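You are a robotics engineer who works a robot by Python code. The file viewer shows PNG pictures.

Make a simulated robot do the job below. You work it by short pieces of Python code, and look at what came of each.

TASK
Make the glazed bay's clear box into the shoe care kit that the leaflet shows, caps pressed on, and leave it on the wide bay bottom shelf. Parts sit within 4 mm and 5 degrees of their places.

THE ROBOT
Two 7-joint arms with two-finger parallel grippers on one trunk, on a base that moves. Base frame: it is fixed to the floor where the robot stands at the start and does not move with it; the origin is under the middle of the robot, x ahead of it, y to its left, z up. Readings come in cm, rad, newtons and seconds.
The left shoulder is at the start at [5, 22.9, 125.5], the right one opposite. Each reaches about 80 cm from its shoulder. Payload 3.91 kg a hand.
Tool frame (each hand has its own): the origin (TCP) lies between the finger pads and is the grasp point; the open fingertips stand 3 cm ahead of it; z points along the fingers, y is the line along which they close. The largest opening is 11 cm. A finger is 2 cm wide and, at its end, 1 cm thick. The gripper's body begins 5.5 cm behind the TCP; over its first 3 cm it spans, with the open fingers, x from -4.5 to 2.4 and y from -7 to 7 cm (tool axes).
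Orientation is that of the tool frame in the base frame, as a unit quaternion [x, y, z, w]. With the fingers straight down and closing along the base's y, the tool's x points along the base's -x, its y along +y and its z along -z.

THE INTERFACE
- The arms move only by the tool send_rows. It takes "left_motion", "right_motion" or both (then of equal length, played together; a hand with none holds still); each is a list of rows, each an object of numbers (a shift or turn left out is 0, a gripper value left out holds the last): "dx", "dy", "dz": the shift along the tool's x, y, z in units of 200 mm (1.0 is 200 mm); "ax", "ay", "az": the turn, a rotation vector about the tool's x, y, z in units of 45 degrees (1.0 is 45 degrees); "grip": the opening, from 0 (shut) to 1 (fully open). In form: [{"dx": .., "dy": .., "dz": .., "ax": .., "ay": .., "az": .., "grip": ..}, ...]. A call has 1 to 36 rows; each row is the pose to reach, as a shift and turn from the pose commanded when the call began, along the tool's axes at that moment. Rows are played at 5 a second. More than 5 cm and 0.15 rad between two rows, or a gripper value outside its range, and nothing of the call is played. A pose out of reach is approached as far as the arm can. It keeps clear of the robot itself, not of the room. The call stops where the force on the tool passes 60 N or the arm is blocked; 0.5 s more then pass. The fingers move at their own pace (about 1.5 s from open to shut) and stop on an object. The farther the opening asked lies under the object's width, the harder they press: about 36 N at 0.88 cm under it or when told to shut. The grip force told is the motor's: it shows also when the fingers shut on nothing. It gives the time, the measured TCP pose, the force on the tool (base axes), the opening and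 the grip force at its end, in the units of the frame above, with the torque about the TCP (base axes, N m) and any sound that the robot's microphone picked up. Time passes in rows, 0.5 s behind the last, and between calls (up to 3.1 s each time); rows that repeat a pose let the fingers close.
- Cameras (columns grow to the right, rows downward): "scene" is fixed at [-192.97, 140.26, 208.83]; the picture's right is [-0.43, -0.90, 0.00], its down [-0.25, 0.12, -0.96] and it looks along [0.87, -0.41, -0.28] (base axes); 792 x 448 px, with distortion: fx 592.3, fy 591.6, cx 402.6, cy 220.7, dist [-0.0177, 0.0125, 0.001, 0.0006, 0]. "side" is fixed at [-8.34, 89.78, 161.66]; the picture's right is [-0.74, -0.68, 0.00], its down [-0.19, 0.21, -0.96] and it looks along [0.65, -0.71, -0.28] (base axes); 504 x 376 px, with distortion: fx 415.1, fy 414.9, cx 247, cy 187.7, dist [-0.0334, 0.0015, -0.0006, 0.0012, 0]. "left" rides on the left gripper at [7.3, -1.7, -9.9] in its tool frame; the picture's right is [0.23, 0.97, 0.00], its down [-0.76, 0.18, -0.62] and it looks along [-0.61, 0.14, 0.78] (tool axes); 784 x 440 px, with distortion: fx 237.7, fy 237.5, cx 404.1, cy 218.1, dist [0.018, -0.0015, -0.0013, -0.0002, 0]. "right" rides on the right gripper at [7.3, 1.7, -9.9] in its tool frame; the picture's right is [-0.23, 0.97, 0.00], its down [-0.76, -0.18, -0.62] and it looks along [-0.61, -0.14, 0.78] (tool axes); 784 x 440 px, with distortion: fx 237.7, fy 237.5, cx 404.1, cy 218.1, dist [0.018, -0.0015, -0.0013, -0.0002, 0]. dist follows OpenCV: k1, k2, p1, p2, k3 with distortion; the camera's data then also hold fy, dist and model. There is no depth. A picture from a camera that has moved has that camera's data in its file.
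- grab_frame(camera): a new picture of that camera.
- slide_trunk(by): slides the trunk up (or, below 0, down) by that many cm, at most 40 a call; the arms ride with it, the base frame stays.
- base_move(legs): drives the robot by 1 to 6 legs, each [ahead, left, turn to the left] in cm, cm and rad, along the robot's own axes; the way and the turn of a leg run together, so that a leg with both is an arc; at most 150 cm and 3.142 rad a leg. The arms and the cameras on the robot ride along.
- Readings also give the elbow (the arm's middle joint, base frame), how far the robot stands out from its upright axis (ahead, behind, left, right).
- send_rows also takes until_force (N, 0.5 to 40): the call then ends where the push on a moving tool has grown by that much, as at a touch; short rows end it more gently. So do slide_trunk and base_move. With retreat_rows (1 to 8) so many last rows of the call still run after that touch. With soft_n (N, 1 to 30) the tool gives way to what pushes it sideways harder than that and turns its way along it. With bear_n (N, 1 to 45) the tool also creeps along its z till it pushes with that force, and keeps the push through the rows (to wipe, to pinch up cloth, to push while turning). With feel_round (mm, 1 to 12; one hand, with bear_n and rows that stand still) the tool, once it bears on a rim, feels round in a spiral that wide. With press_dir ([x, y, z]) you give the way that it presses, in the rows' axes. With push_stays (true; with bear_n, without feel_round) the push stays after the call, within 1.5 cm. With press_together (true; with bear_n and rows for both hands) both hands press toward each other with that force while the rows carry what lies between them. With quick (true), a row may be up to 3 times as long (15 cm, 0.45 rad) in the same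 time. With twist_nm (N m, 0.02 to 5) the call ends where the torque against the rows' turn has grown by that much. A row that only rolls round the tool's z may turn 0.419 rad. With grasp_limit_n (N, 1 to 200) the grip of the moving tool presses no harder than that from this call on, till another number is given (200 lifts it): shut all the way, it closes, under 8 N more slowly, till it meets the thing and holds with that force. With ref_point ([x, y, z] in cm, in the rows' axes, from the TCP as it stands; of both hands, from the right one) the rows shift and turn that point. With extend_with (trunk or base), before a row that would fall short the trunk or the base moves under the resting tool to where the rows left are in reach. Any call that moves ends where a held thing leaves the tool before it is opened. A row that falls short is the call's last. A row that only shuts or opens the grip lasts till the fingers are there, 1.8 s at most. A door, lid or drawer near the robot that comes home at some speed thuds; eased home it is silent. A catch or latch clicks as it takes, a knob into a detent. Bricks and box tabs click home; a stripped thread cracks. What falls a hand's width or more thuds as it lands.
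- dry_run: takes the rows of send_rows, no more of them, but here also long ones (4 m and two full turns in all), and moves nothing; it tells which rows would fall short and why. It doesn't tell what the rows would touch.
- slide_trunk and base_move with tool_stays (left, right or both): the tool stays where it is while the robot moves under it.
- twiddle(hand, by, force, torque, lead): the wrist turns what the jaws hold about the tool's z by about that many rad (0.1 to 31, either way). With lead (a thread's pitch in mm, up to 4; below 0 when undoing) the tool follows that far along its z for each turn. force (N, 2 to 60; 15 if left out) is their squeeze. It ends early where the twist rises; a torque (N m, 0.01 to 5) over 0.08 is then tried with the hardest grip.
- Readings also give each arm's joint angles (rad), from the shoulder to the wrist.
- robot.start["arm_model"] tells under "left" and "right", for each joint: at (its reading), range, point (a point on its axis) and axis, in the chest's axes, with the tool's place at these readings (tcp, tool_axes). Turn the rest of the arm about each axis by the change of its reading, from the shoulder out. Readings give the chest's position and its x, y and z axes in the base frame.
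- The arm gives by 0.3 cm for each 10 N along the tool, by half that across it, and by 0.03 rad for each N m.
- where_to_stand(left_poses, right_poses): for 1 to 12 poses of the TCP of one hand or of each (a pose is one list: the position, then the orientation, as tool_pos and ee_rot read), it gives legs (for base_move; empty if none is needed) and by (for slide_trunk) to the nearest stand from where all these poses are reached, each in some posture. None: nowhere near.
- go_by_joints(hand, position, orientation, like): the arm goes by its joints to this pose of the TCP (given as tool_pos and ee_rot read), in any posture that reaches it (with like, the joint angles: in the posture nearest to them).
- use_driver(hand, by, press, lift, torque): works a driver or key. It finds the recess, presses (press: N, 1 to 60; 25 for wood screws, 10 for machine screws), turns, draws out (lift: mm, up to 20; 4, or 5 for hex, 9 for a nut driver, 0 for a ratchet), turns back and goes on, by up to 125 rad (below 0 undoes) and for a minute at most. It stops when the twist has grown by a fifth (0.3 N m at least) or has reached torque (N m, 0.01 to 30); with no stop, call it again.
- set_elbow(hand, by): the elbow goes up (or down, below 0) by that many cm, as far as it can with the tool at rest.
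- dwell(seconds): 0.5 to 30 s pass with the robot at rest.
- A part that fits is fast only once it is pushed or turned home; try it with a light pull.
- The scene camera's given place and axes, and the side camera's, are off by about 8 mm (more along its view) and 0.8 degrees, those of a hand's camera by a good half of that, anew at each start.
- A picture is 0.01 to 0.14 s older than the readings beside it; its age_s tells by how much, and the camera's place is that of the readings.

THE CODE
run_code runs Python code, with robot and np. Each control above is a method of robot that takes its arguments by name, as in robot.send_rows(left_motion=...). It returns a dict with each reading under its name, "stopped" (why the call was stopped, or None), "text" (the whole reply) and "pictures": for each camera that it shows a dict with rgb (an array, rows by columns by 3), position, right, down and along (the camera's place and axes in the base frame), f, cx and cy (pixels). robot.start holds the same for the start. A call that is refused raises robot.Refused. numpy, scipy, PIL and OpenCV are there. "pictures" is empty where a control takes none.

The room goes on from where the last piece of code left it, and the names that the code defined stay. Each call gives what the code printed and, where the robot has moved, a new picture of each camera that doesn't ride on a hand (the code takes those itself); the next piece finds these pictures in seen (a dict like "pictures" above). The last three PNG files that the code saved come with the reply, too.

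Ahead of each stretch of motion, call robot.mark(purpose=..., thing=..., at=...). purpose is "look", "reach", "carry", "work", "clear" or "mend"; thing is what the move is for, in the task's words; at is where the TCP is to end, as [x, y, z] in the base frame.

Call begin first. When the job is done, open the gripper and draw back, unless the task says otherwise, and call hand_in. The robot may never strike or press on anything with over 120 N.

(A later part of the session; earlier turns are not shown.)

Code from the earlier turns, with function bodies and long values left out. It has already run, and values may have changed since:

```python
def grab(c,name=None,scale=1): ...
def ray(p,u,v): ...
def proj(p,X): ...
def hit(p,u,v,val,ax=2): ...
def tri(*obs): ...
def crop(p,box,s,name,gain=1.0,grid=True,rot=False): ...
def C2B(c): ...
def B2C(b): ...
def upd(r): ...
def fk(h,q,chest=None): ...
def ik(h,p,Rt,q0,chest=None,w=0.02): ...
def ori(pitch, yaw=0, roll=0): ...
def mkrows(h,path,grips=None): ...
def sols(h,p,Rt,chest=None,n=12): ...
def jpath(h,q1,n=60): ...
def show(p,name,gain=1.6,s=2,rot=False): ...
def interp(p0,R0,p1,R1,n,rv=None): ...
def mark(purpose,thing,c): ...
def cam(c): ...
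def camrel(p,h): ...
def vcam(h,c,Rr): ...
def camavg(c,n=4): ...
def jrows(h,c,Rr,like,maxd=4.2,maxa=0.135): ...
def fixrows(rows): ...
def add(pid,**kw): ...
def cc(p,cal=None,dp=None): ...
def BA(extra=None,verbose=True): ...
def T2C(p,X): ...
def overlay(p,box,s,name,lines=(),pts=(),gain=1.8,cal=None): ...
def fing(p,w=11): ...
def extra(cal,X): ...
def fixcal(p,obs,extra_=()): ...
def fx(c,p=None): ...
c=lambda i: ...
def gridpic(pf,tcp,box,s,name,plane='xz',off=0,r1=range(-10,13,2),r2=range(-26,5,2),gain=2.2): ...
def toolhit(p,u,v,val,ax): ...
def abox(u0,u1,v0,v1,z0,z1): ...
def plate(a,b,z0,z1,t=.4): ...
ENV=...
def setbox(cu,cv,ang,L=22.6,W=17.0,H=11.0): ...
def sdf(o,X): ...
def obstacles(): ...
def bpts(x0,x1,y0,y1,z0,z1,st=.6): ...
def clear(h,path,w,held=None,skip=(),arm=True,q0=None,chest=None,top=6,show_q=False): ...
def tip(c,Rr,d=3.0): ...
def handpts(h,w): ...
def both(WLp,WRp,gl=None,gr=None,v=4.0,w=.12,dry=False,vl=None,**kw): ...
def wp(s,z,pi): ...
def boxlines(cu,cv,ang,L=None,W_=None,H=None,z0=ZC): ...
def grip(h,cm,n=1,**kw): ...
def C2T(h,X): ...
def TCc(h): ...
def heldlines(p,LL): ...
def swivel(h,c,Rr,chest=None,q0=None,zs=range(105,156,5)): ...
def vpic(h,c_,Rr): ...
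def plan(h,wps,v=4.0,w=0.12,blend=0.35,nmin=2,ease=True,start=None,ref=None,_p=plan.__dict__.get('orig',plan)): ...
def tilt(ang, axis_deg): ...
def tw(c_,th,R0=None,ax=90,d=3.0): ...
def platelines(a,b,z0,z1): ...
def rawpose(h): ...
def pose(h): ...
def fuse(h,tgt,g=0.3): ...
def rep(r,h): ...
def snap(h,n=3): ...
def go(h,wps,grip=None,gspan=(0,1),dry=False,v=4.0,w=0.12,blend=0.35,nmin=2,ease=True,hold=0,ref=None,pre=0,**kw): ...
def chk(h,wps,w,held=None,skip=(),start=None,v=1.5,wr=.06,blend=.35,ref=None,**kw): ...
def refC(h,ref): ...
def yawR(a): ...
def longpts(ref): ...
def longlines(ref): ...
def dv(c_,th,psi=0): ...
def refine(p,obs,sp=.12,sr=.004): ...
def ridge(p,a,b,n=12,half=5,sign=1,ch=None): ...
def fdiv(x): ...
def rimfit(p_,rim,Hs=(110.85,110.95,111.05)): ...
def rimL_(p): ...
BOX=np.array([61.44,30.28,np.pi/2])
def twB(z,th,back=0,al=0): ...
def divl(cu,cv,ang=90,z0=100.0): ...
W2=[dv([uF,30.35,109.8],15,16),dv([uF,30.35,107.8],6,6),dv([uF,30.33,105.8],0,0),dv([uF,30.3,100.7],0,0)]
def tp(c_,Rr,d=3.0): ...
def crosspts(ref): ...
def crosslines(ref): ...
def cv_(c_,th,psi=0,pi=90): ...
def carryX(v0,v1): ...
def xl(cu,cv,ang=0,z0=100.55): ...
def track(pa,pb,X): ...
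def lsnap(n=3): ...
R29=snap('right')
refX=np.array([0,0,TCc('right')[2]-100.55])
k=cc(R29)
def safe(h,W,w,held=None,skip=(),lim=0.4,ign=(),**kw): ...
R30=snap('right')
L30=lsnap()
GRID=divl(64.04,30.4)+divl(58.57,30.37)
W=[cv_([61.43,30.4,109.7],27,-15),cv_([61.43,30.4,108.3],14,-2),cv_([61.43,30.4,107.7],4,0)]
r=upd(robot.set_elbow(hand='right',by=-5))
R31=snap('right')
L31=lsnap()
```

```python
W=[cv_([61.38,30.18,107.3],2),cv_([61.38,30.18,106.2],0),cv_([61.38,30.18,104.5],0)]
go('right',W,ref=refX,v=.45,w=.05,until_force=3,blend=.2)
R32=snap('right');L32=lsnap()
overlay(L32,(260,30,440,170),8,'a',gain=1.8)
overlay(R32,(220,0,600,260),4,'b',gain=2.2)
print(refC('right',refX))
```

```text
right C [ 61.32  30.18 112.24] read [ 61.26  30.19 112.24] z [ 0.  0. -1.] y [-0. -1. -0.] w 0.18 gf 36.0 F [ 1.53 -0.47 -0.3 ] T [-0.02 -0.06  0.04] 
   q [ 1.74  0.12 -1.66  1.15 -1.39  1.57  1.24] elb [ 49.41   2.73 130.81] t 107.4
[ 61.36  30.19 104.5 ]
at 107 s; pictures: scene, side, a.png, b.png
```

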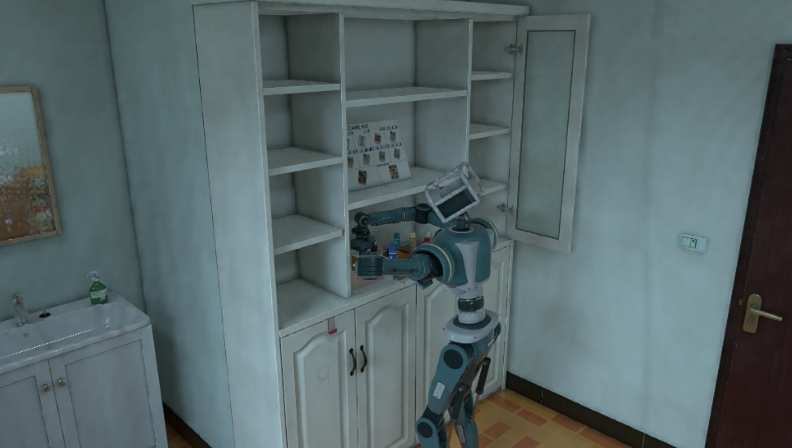

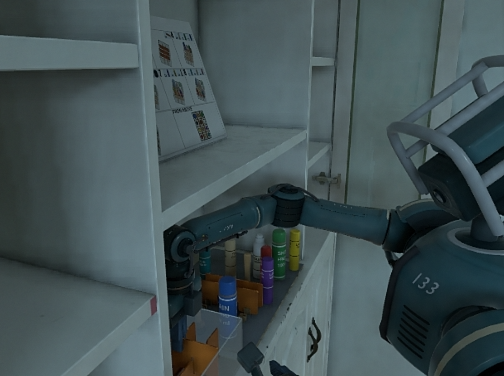

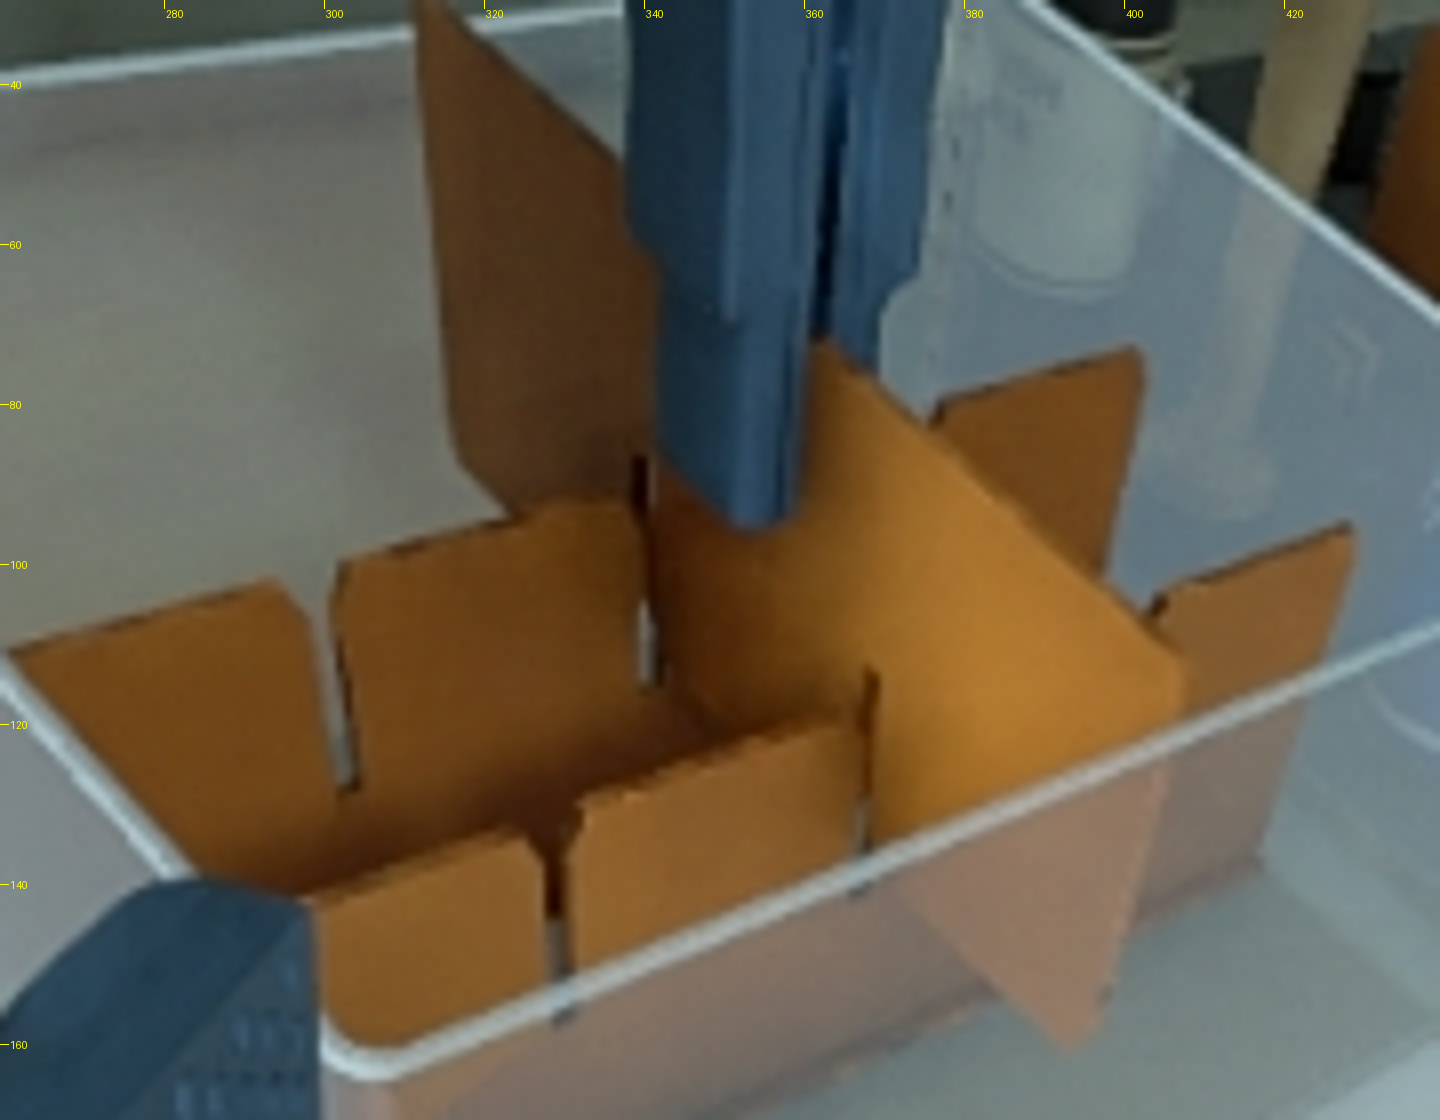

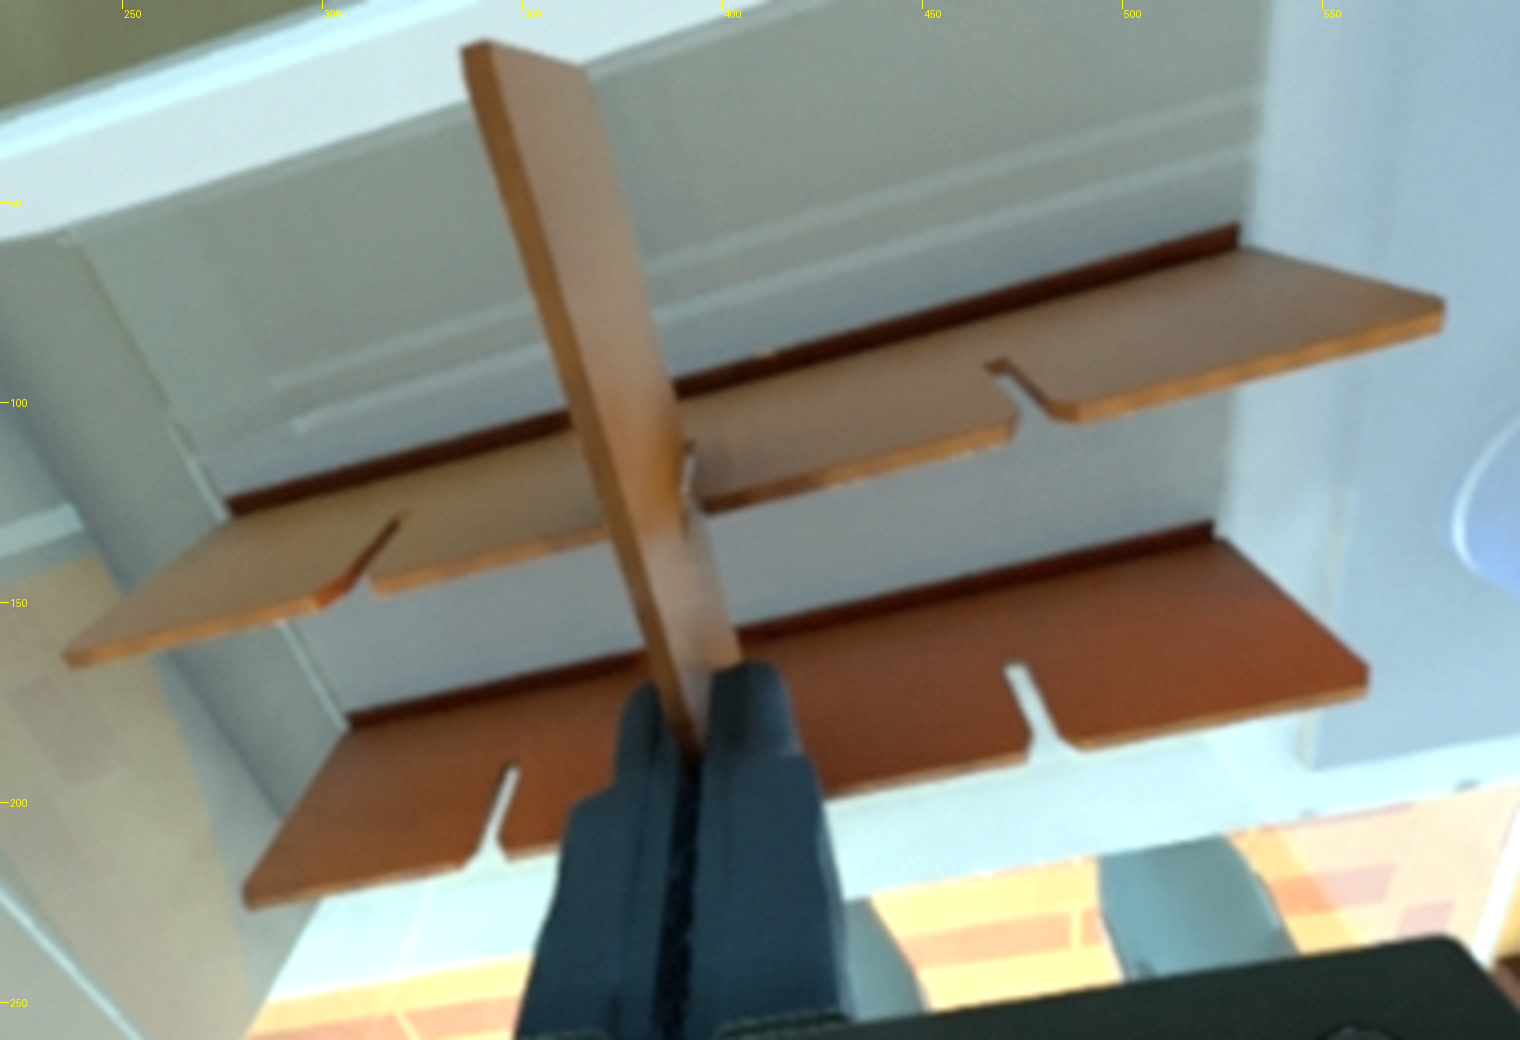

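```python
go('right',[cv_([61.36,30.19,101.2],0)],ref=refX,v=.5,ease=False,until_force=6)
print(refC('right',refX))
go('right',[cv_([61.36,30.19,99.6],0)],ref=refX,v=.2,ease=False,until_force=5)
print(refC('right',refX))
R33=snap('right');L33=lsnap()
overlay(L33,(200,10,480,240),5,'a',gain=1.8)
```

```text
right C [ 61.32  30.19 108.93] read [ 61.32  30.19 108.91] z [-0.  0. -1.] y [ 0. -1. -0.] w 0.18 gf 36.0 F [ 0.46 -0.49 -0.4 ] T [ 0.03  0.05 -0.01] 
   q [ 1.69  0.12 -1.69  1.16 -1.42  1.52  1.24] elb [ 49.64   2.39 129.18] t 109.2
[ 61.36  30.19 101.19]
right C [ 61.35  30.21 107.98] read [ 61.43  30.24 107.98] z [-0.  0. -1.] y [ 0. -1. -0.] w 0.18 gf 36.7 F [ 0.04 -0.76  0.6 ] T [-0.01 -0.01  0.01] 
   q [ 1.68  0.12 -1.7   1.16 -1.43  1.51  1.24] elb [ 49.8    2.5  128.67] t 111.2
  >> stopped in row 7 (right hand): the force on the tool changed by as much as was asked; the commanded pose now lies on the row's line, as far along as the tool got
[ 61.39  30.22 100.24]
at 111 s; pictures: scene, side, a.png
```

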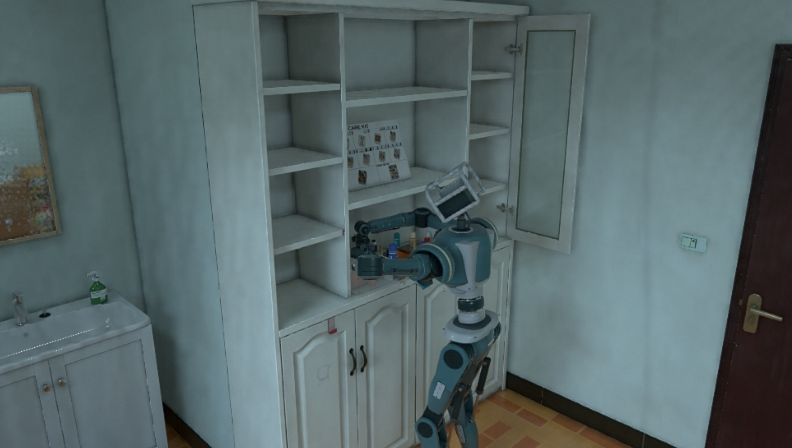

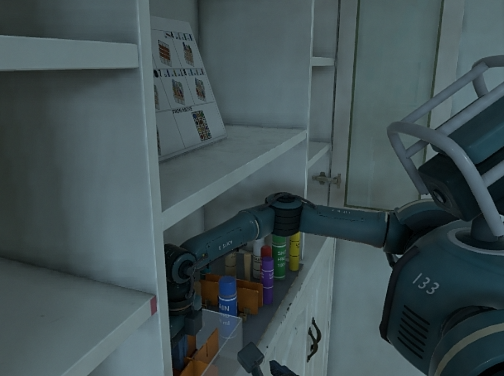

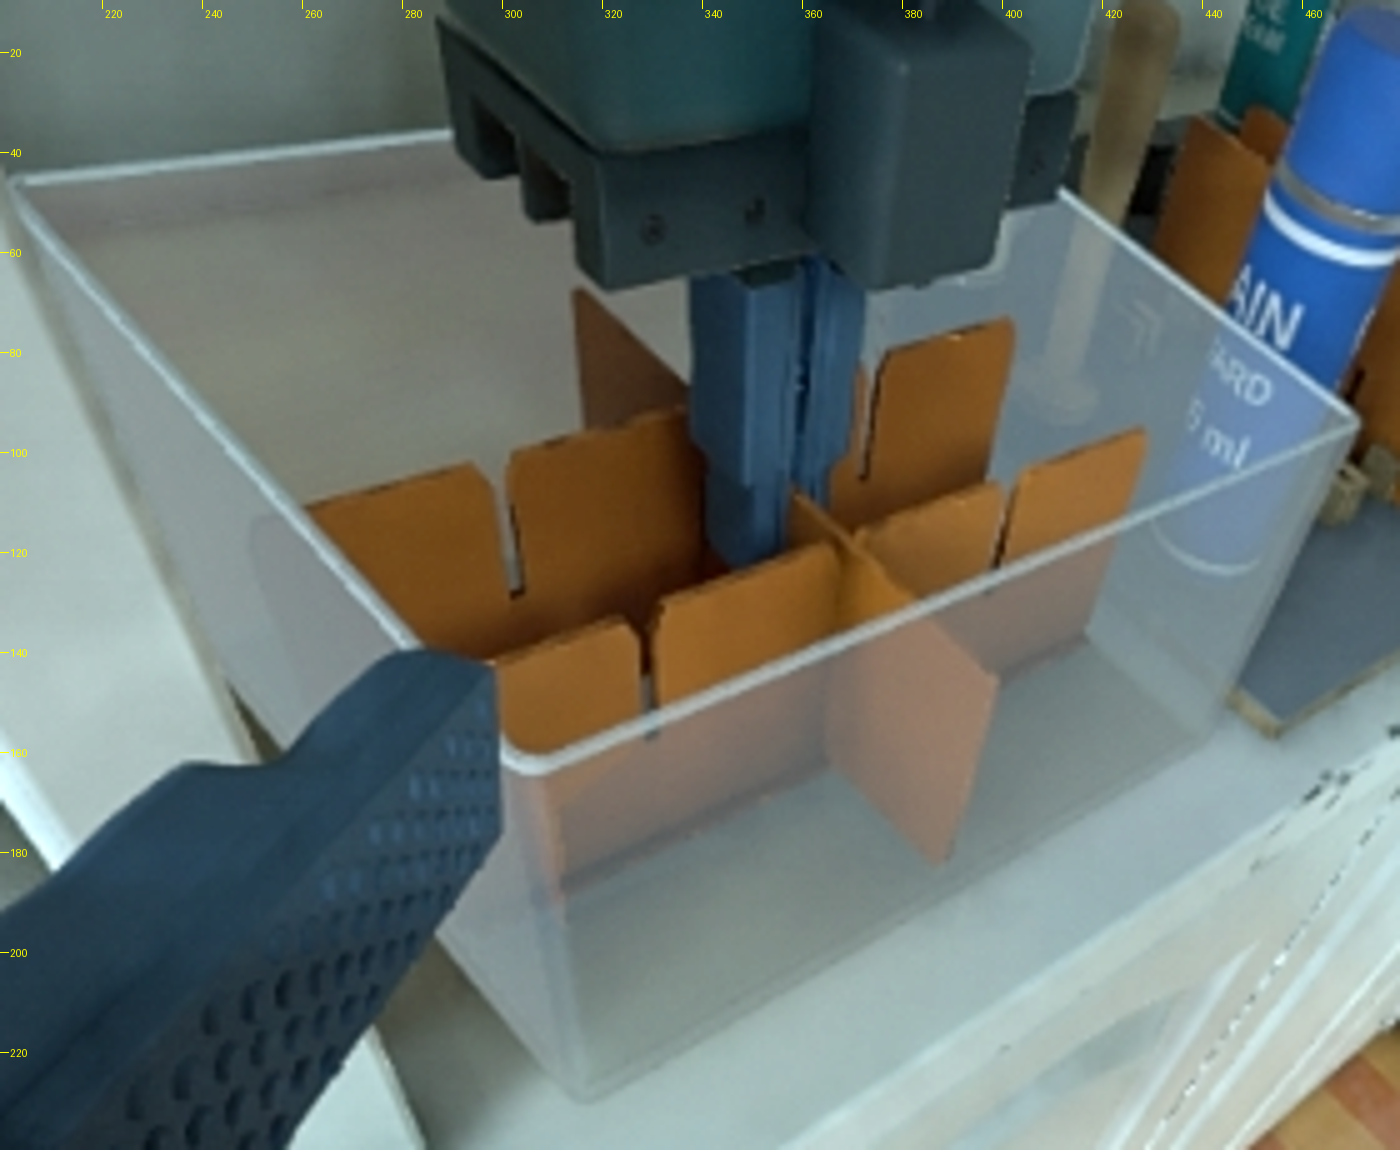

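```python
def handpts(h,w):
    parts={}
    f=np.concatenate([bpts(-1,1,w/2,w/2+1,0.2,3),bpts(-1,1,w/2,w/2+1.5,-3.5,0.2),bpts(-1.3,1.3,w/2,w/2+1.6,-5.5,-3.5)])
    parts['finger']=(np.concatenate([f,f*[1,-1,1]]),0)
    parts['rail']=(bpts(-2.4,2.4,-5.4,5.4,-11,-5.5,.8),0);parts['ctrl']=(bpts(-4.5,-2.4,-2.2,2.2,-11,-5.8,.8),0)
    parts['flange']=(np.array([[0,0,z] for z in(-12,-13.5,-15,-17)],float),3.5);parts['wrist']=(np.array([[0,0,-19.]]),4.0)
    parts['cam']=(np.array([[8.0,-1.9 if h=='left' else 1.9,-10.8]]),2.2)
    return parts
GU,GV=61.37,30.22
ENV['X2']=plate([GU-8.05,GV],[GU+8.05,GV],100,107.4,.3)
def toX(v0,ztip=105.3):
    p=TCc('right')
    return [tp([p[0],p[1],109.2],ori(90)),tp([p[0],p[1]-.7,113],ori(64)),tp([61.8,min(p[1]-5,24),118.3],ori(43)),tp([63.3,v0+1.5,117.8],ori(44)),tp([63.87,v0,112.6],ori(65)),tp([63.87,v0,108.8],ori(90)),tp([63.87,v0,ztip],ori(90))]
W=toX(2.55)
safe('right',W,2.0,lim=.3)
mark('clear','first cross divider',W[0][0]);grip('right',2.0)
mark('reach','second cross divider',W[-1][0])
go('right',W,v=3.0,w=.12)
R34=snap('right');L34=lsnap()
overlay(R34,(250,0,600,280),4,'b',xl(63.88,2.53)+xl(63.88,-1.08),gain=2.6)
```

```text
clear: forearm-shelf 0.3@13, rail-brush2 0.7@47, finger-c2 0.7@45, finger-X2 0.8@0, finger-c3 1.1@47, finger-LA 1.5@0, finger-LB 1.6@0, finger-blue 2.0@22, wrist-shelf 2.5@35, finger-brush2 3.6@45, cam-shelf 3.6@18, finger-brush2_h 3.8@47 | ik 0.00 [ 1.87  0.87 -1.95  1.62 -1.38  1.42  0.92]
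 | ik 0.00 [ 1.87  0.87 -1.95  1.62 -1.38  1.42  0.92]
right C [ 61.35  30.21 107.98] read [ 61.43  30.25 107.98] z [-0.  0. -1.] y [ 0. -1. -0.] w 1.98 gf 0.2 F [-0.11 -0.28 -1.1 ] T [-0.06  0.02 -0.02] 
   q [ 1.68  0.12 -1.7   1.16 -1.43  1.51  1.24] elb [ 49.8    2.5  128.67] t 111.7
right C [ 63.84   2.57 108.32] read [ 63.76   2.63 108.36] z [-0. -0. -1.] y [-0. -1.  0.] w 1.98 gf 0.0 F [ 1.01 -0.16  0.1 ] T [ 0.01  0.02 -0.01] 
   q [ 1.89  0.86 -1.97  1.62 -1.37  1.42  0.92] elb [ 44.37 -19.77 131.72] t 117.1
at 117 s; pictures: scene, side, b.png
```

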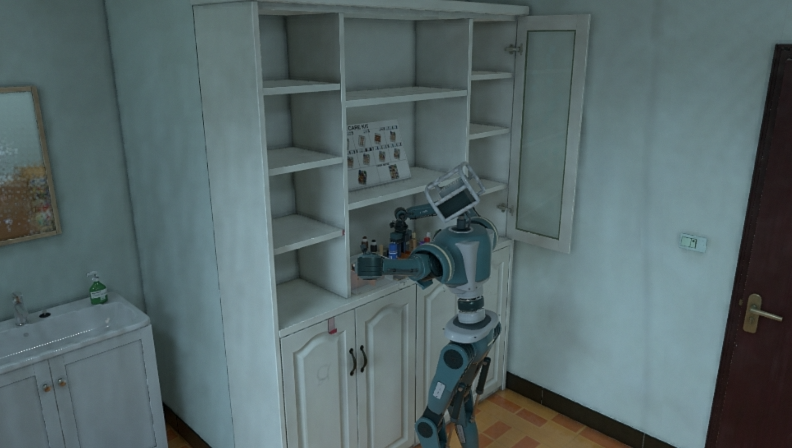

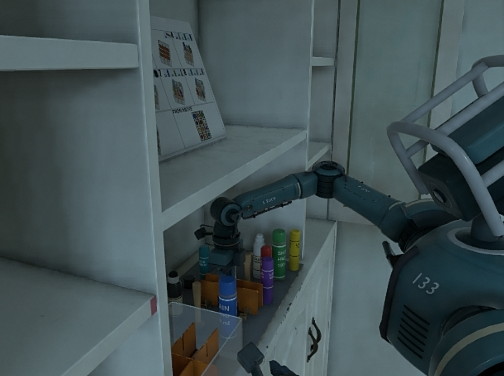

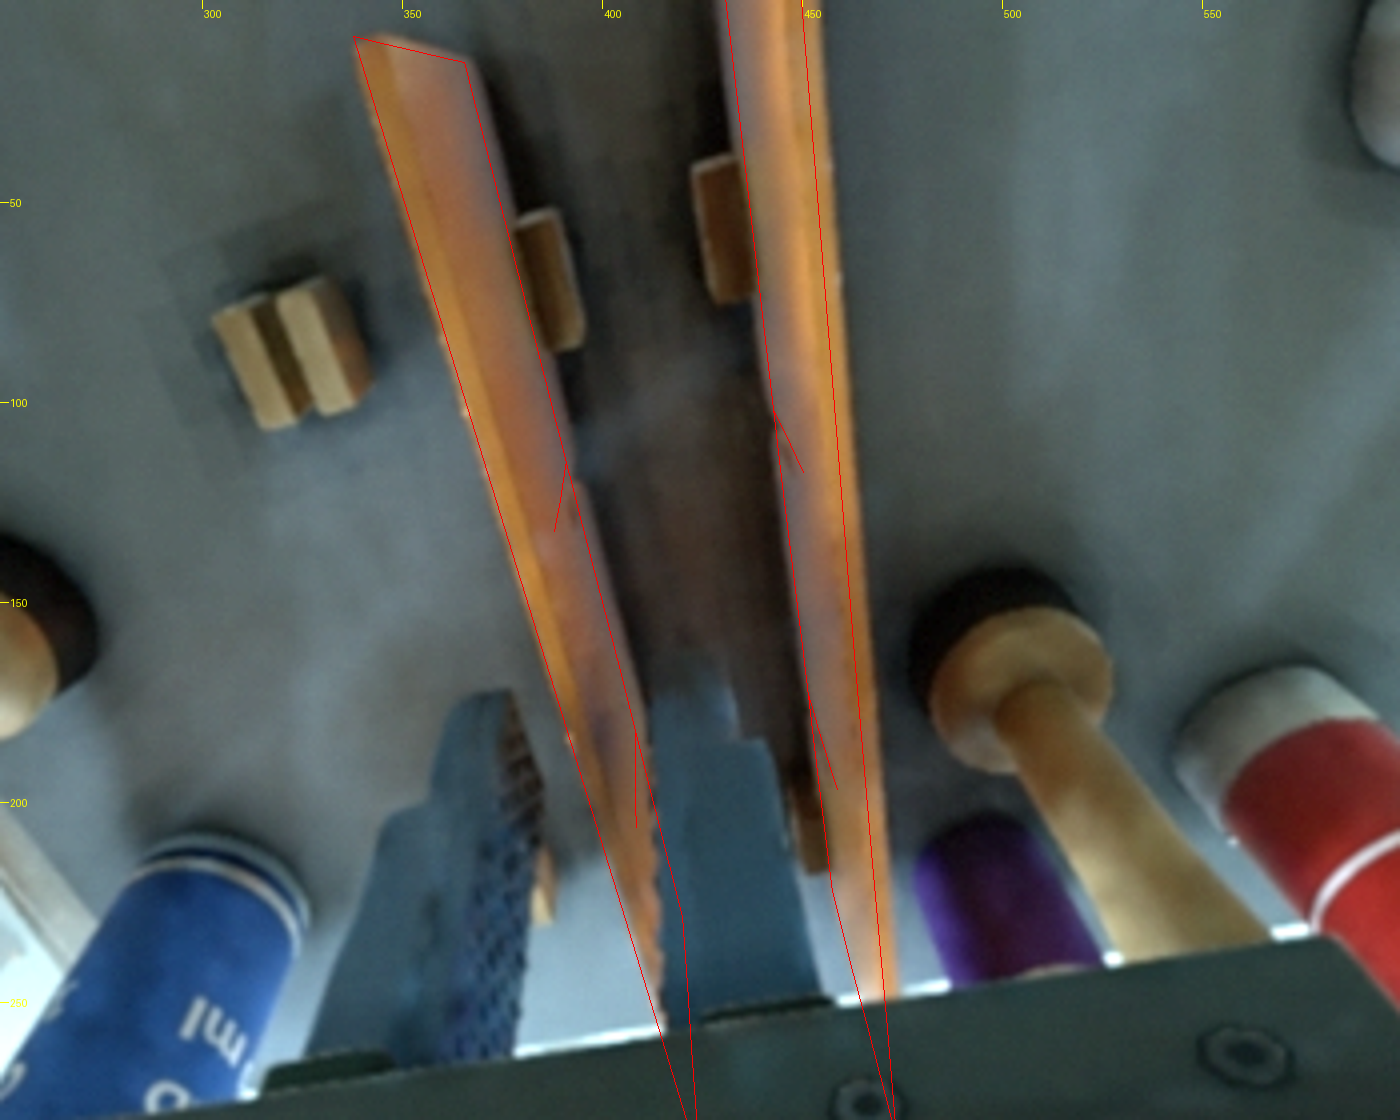

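```python
p=TCc('right')
go('right',[(p+[0,-.15,0],ori(90))],grip=0,nmin=2,hold=2)
R35=snap('right')
refX=np.array([.08,0,TCc('right')[2]-100.55])
overlay(R35,(300,0,450,130),6,'b',heldlines(R35,crosslines(refX)),gain=2.6)
def toBoxX(v1):
    p=refC('right',refX)
    return [cv_([p[0],p[1],104.8],0),cv_([p[0],p[1]+.2,108.6],20),cv_([63.5,p[1]+1.2,112.5],38),cv_([63,p[1]+4,117.6],53),cv_([61.8,v1-3.5,117.5],52,-8),cv_([GU,v1,111.8],37,-16)]
W=toBoxX(GV+5.46)
safe('right',W,.2,crosspts(refX),['c2'],ref=refX,lim=.2)
W2=[cv_([GU,GV+5.46,109.7],27,-15),cv_([GU,GV+5.46,108.3],14,-2),cv_([GU,GV+5.46,107.7],4,0)]
chk('right',W+W2,.2,crosspts(refX),['c2','box'],ref=refX)
```

```text
right C [ 63.85   2.46 108.35] read [ 63.89   2.53 108.41] z [-0. -0. -1.] y [-0. -1.  0.] w 0.2 gf 35.9 F [-0.19 -0.78 -0.4 ] T [-0.02  0.02  0.08] 
   q [ 1.89  0.86 -1.97  1.62 -1.37  1.42  0.92] elb [ 44.37 -19.77 131.72] t 118.5
  clear: forearm-shelf -1.1@41, held-mat 0.8@0, held-box0 0.8@41, held-box2 0.9@41, held-counter 1.3@0, rail-brush2 1.3@0, wrist-shelf 1.3@10, held-blue 1.8@23, finger-c3 2.2@0, finger-brush2 3.0@8, flange-shelf 3.1@34, held-c3 3.1@4 | ik 0.00 [ 2.08  0.41 -2.01  1.64 -1.11  0.7   1.56]
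 | ik 0.00 [ 2.08  0.41 -2.01  1.64 -1.11  0.7   1.56]
Traceback (most recent call last):
  File "code78", line 11, in <module>
    safe('right',W,.2,crosspts(refX),['c2'],ref=refX,lim=.2)
    ~~~~^^^^^^^^^^^^^^^^^^^^^^^^^^^^^^^^^^^^^^^^^^^^^^^^^^^^
  File "code72", line 11, in safe
    assert not bad,bad
           ^^^^^^^
AssertionError: [['forearm-shelf', '-1.1@41']]
at 119 s; pictures: scene, side, b.png
```

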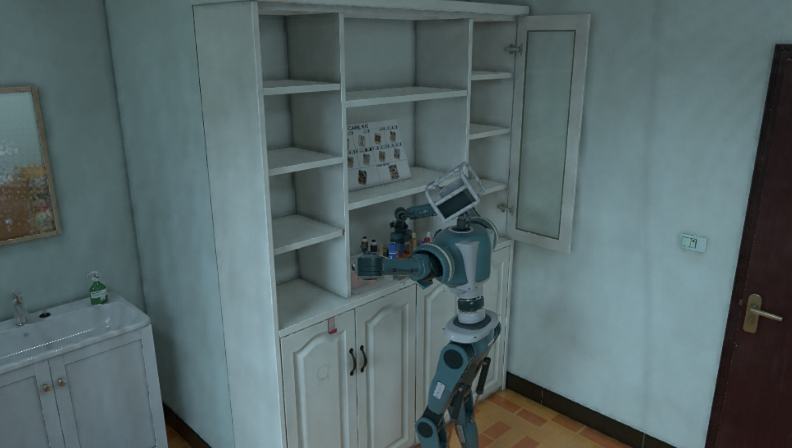

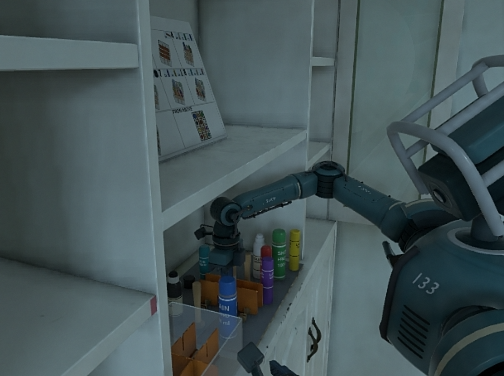

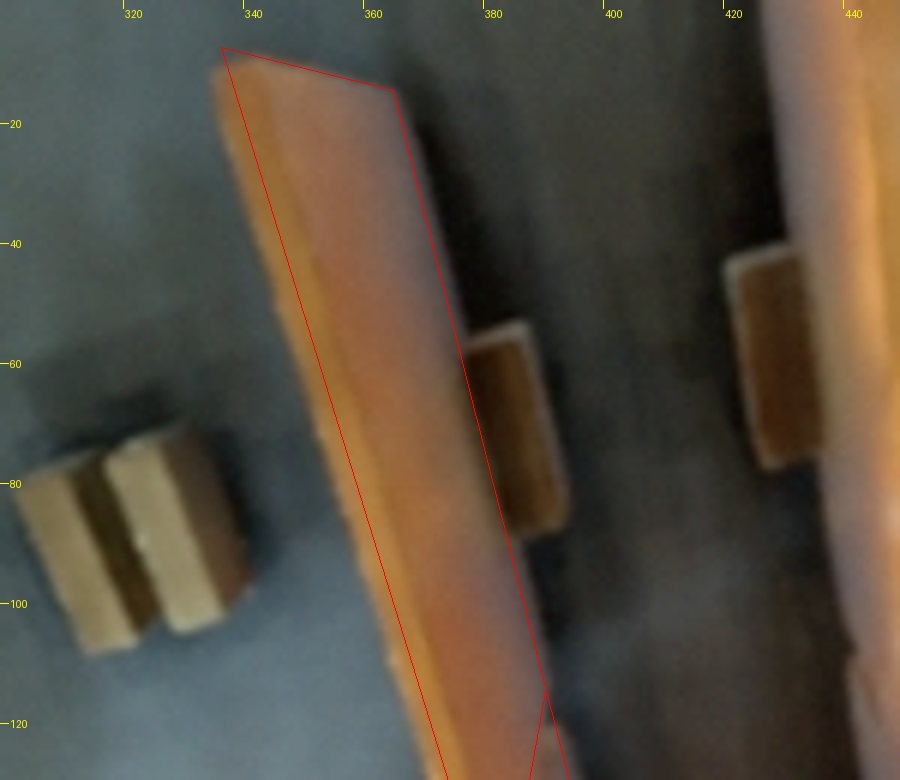

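```python
def elbow(h,by):
    r=upd(robot.set_elbow(hand=h,by=by));fuse(h,pose(h));rep(r,h)
refX[0]=.04
mark('carry','second cross divider',[GU,GV+5.46,108])
elbow('right',-8)
W=toBoxX(GV+5.46)
safe('right',W+W2,.2,crosspts(refX-[0,0,.3]),['c2','box'],ref=refX,lim=.2)
go('right',W,ref=refX,v=2.8,w=.1)
del ENV['c2']
R36=snap('right');L36=lsnap()
GRID=divl(GU+2.75,GV)+divl(GU-2.75,GV)
overlay(L36,(200,0,500,200),5,'a',GRID+[(L_,(0,255,0)) for L_ in heldlines(R36,crosslines(refX))],gain=1.8)
overlay(R36,(200,0,700,280),3,'b',[(L_,(0,255,0)) for L_ in GRID]+boxlines(*BOX,22.1,16.57)[1:2],gain=1.8)
```

```text
right C [ 63.85   2.48 108.37] read [ 63.85   2.54 108.42] z [-0. -0. -1.] y [-0. -1.  0.] w 0.2 gf 35.5 F [ 0.   -0.85  0.7 ] T [-0.08  0.02  0.05] 
   q [ 1.53  0.89 -1.43  1.62 -1.59  1.69  0.94] elb [ 44.65 -20.35 124.1 ] t 120.0
  clear: wrist-shelf -1.2@67, forearm-shelf -0.8@68, held-LB -0.2@83, finger-LB -0.2@89, finger-X2 -0.1@89, held-X2 0.0@83, held-counter 1.0@89, held-mat 1.1@0, flange-shelf 1.2@67, rail-brush2 1.3@0, held-blue 2.0@24, finger-c3 2.2@0 | ik 0.00 [ 1.66  0.16 -1.62  1.29 -1.48  1.57 -0.23]
 | ik 0.00 [ 1.66  0.16 -1.62  1.29 -1.48  1.57 -0.23]
Traceback (most recent call last):
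  File "code79", line 8, in <module>
    safe('right',W+W2,.2,crosspts(refX-[0,0,.3]),['c2','box'],ref=refX,lim=.2)
    ~~~~^^^^^^^^^^^^^^^^^^^^^^^^^^^^^^^^^^^^^^^^^^^^^^^^^^^^^^^^^^^^^^^^^^^^^^
  File "code72", line 11, in safe
    assert not bad,bad
           ^^^^^^^
AssertionError: [['wrist-shelf', '-1.2@67'], ['forearm-shelf', '-0.8@68'], ['held-LB', '-0.2@83'], ['finger-LB', '-0.2@89'], ['finger-X2', '-0.1@89'], ['held-X2', '0.0@83']]
at 120 s; pictures: scene, side
```

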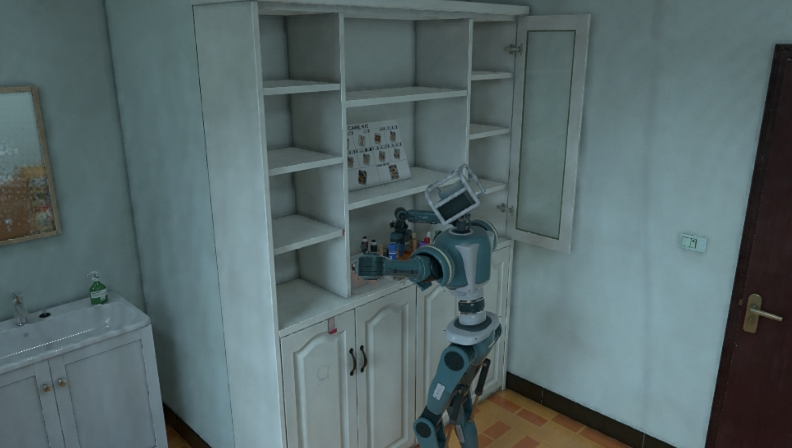

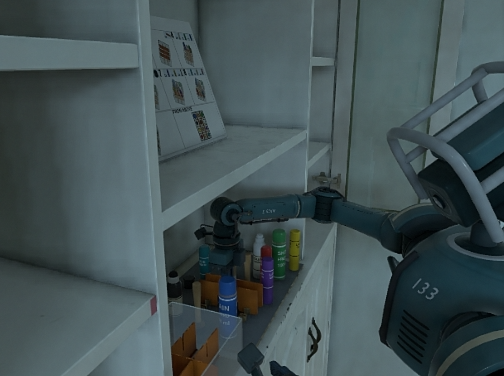

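```python
def downX(u,v1): return [cv_([u,v1,109.7],27,-15),cv_([u,v1,108.3],14,-2),cv_([u,v1,107.7],4,0)]
W=toBoxX(GV+5.46);W2=downX(GU,GV+5.46)
safe('right',W+W2,.2,crosspts(refX-[0,0,.3]),['c2','box'],ref=refX,lim=.2)
go('right',W,ref=refX,v=2.8,w=.1)
del ENV['c2']
R36=snap('right');L36=lsnap()
GRID=divl(GU+2.75,GV)+divl(GU-2.75,GV)
overlay(L36,(200,0,500,200),5,'a',GRID+[(L_,(0,255,0)) for L_ in heldlines(R36,crosslines(refX))],gain=1.8)
overlay(R36,(200,0,700,280),3,'b',[(L_,(0,255,0)) for L_ in GRID]+boxlines(*BOX,22.1,16.57)[1:2],gain=1.8)
```

```text
clear: held-LA 0.4@53, held-LB 0.4@53, wrist-shelf 0.8@51, held-mat 1.1@0, forearm-shelf 1.2@51, rail-brush2 1.3@0, held-counter 1.6@0, held-blue 1.9@24, finger-c3 2.2@0, finger-brush2 3.0@8, flange-shelf 3.1@34, held-c3 3.1@4 | ik 0.00 [ 1.77 -0.03 -1.58  0.93 -1.38  1.61  1.18]
 | ik 0.00 [ 1.77 -0.03 -1.58  0.93 -1.38  1.61  1.18]
right C [ 60.01  31.14 118.09] read [ 59.95  31.04 118.23] z [ 0.17  0.58 -0.8 ] y [-0.22 -0.77 -0.6 ] w 0.2 gf 35.8 F [ 0.05 -0.44 -0.7 ] T [-0.01  0.    0.  ] 
   q [ 1.68  0.48 -1.45  1.64 -1.52  1.09  1.68] elb [ 49.09  -8.52 128.3 ] t 125.3
at 125 s; pictures: scene, side, a.png, b.png
```

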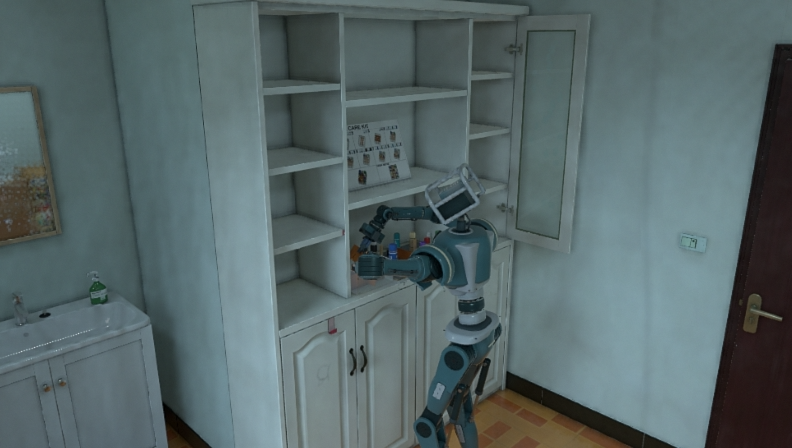

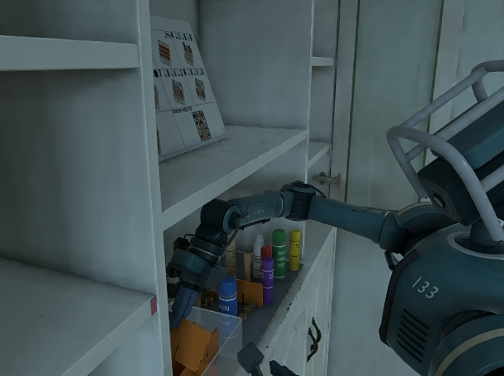

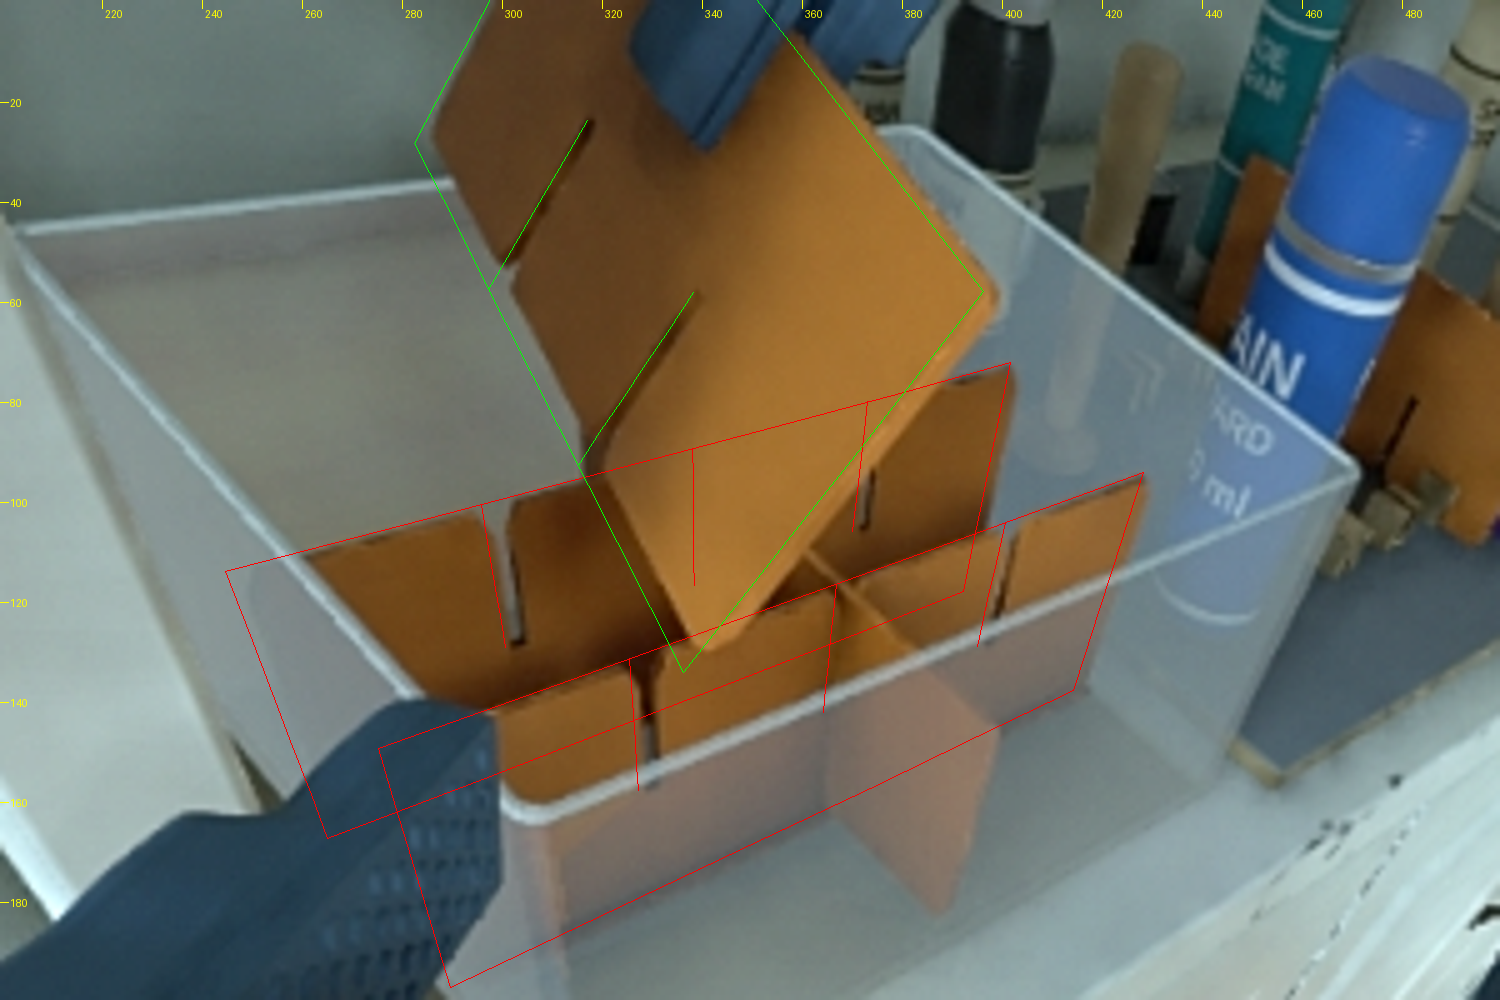

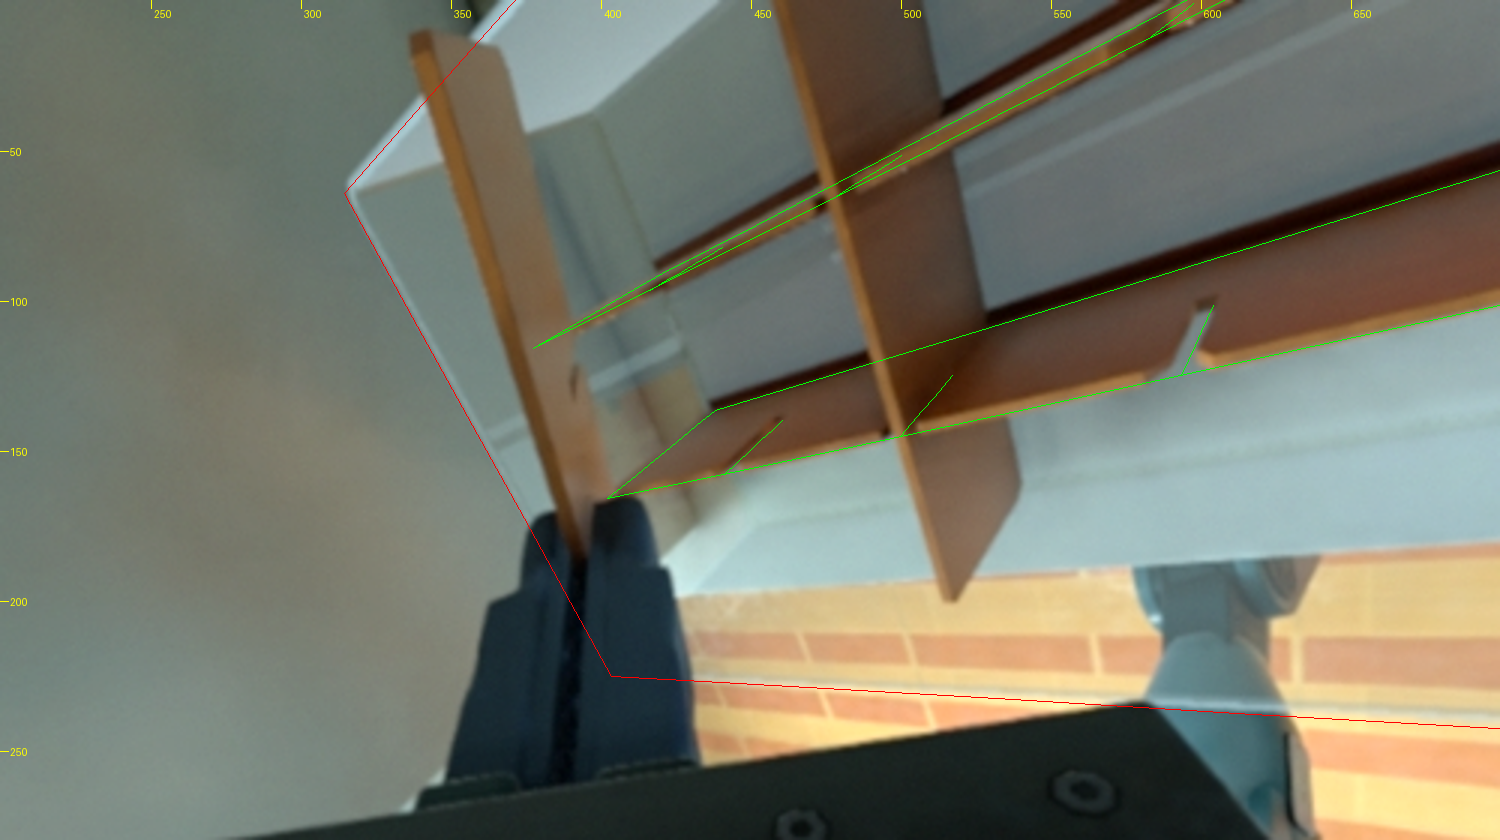

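```python
go('right',downX(GU+.04,GV+5.46),ref=refX,v=1.0,w=.07,until_force=4)
R37=snap('right');L37=lsnap()
overlay(L37,(230,30,410,170),8,'a',GRID+[(L_,(0,255,0)) for L_ in heldlines(R37,crosslines(refX))],gain=1.8)
overlay(R37,(280,0,600,260),4.5,'b',[(L_,(0,255,0)) for L_ in GRID]+heldlines(R37,crosslines(refX)),gain=2.2)
```

```text
right C [ 61.35  35.15 115.52] read [ 61.31  35.2  115.63] z [ 0.    0.07 -1.  ] y [-0.   -1.   -0.07] w 0.2 gf 36.2 F [-0.43  1.12 -0.7 ] T [ 0.02 -0.02  0.  ] 
   q [ 1.77 -0.03 -1.58  0.93 -1.38  1.61  1.19] elb [ 48.29   7.07 130.77] t 128.2
at 128 s; pictures: scene, side, a.png, b.png
```

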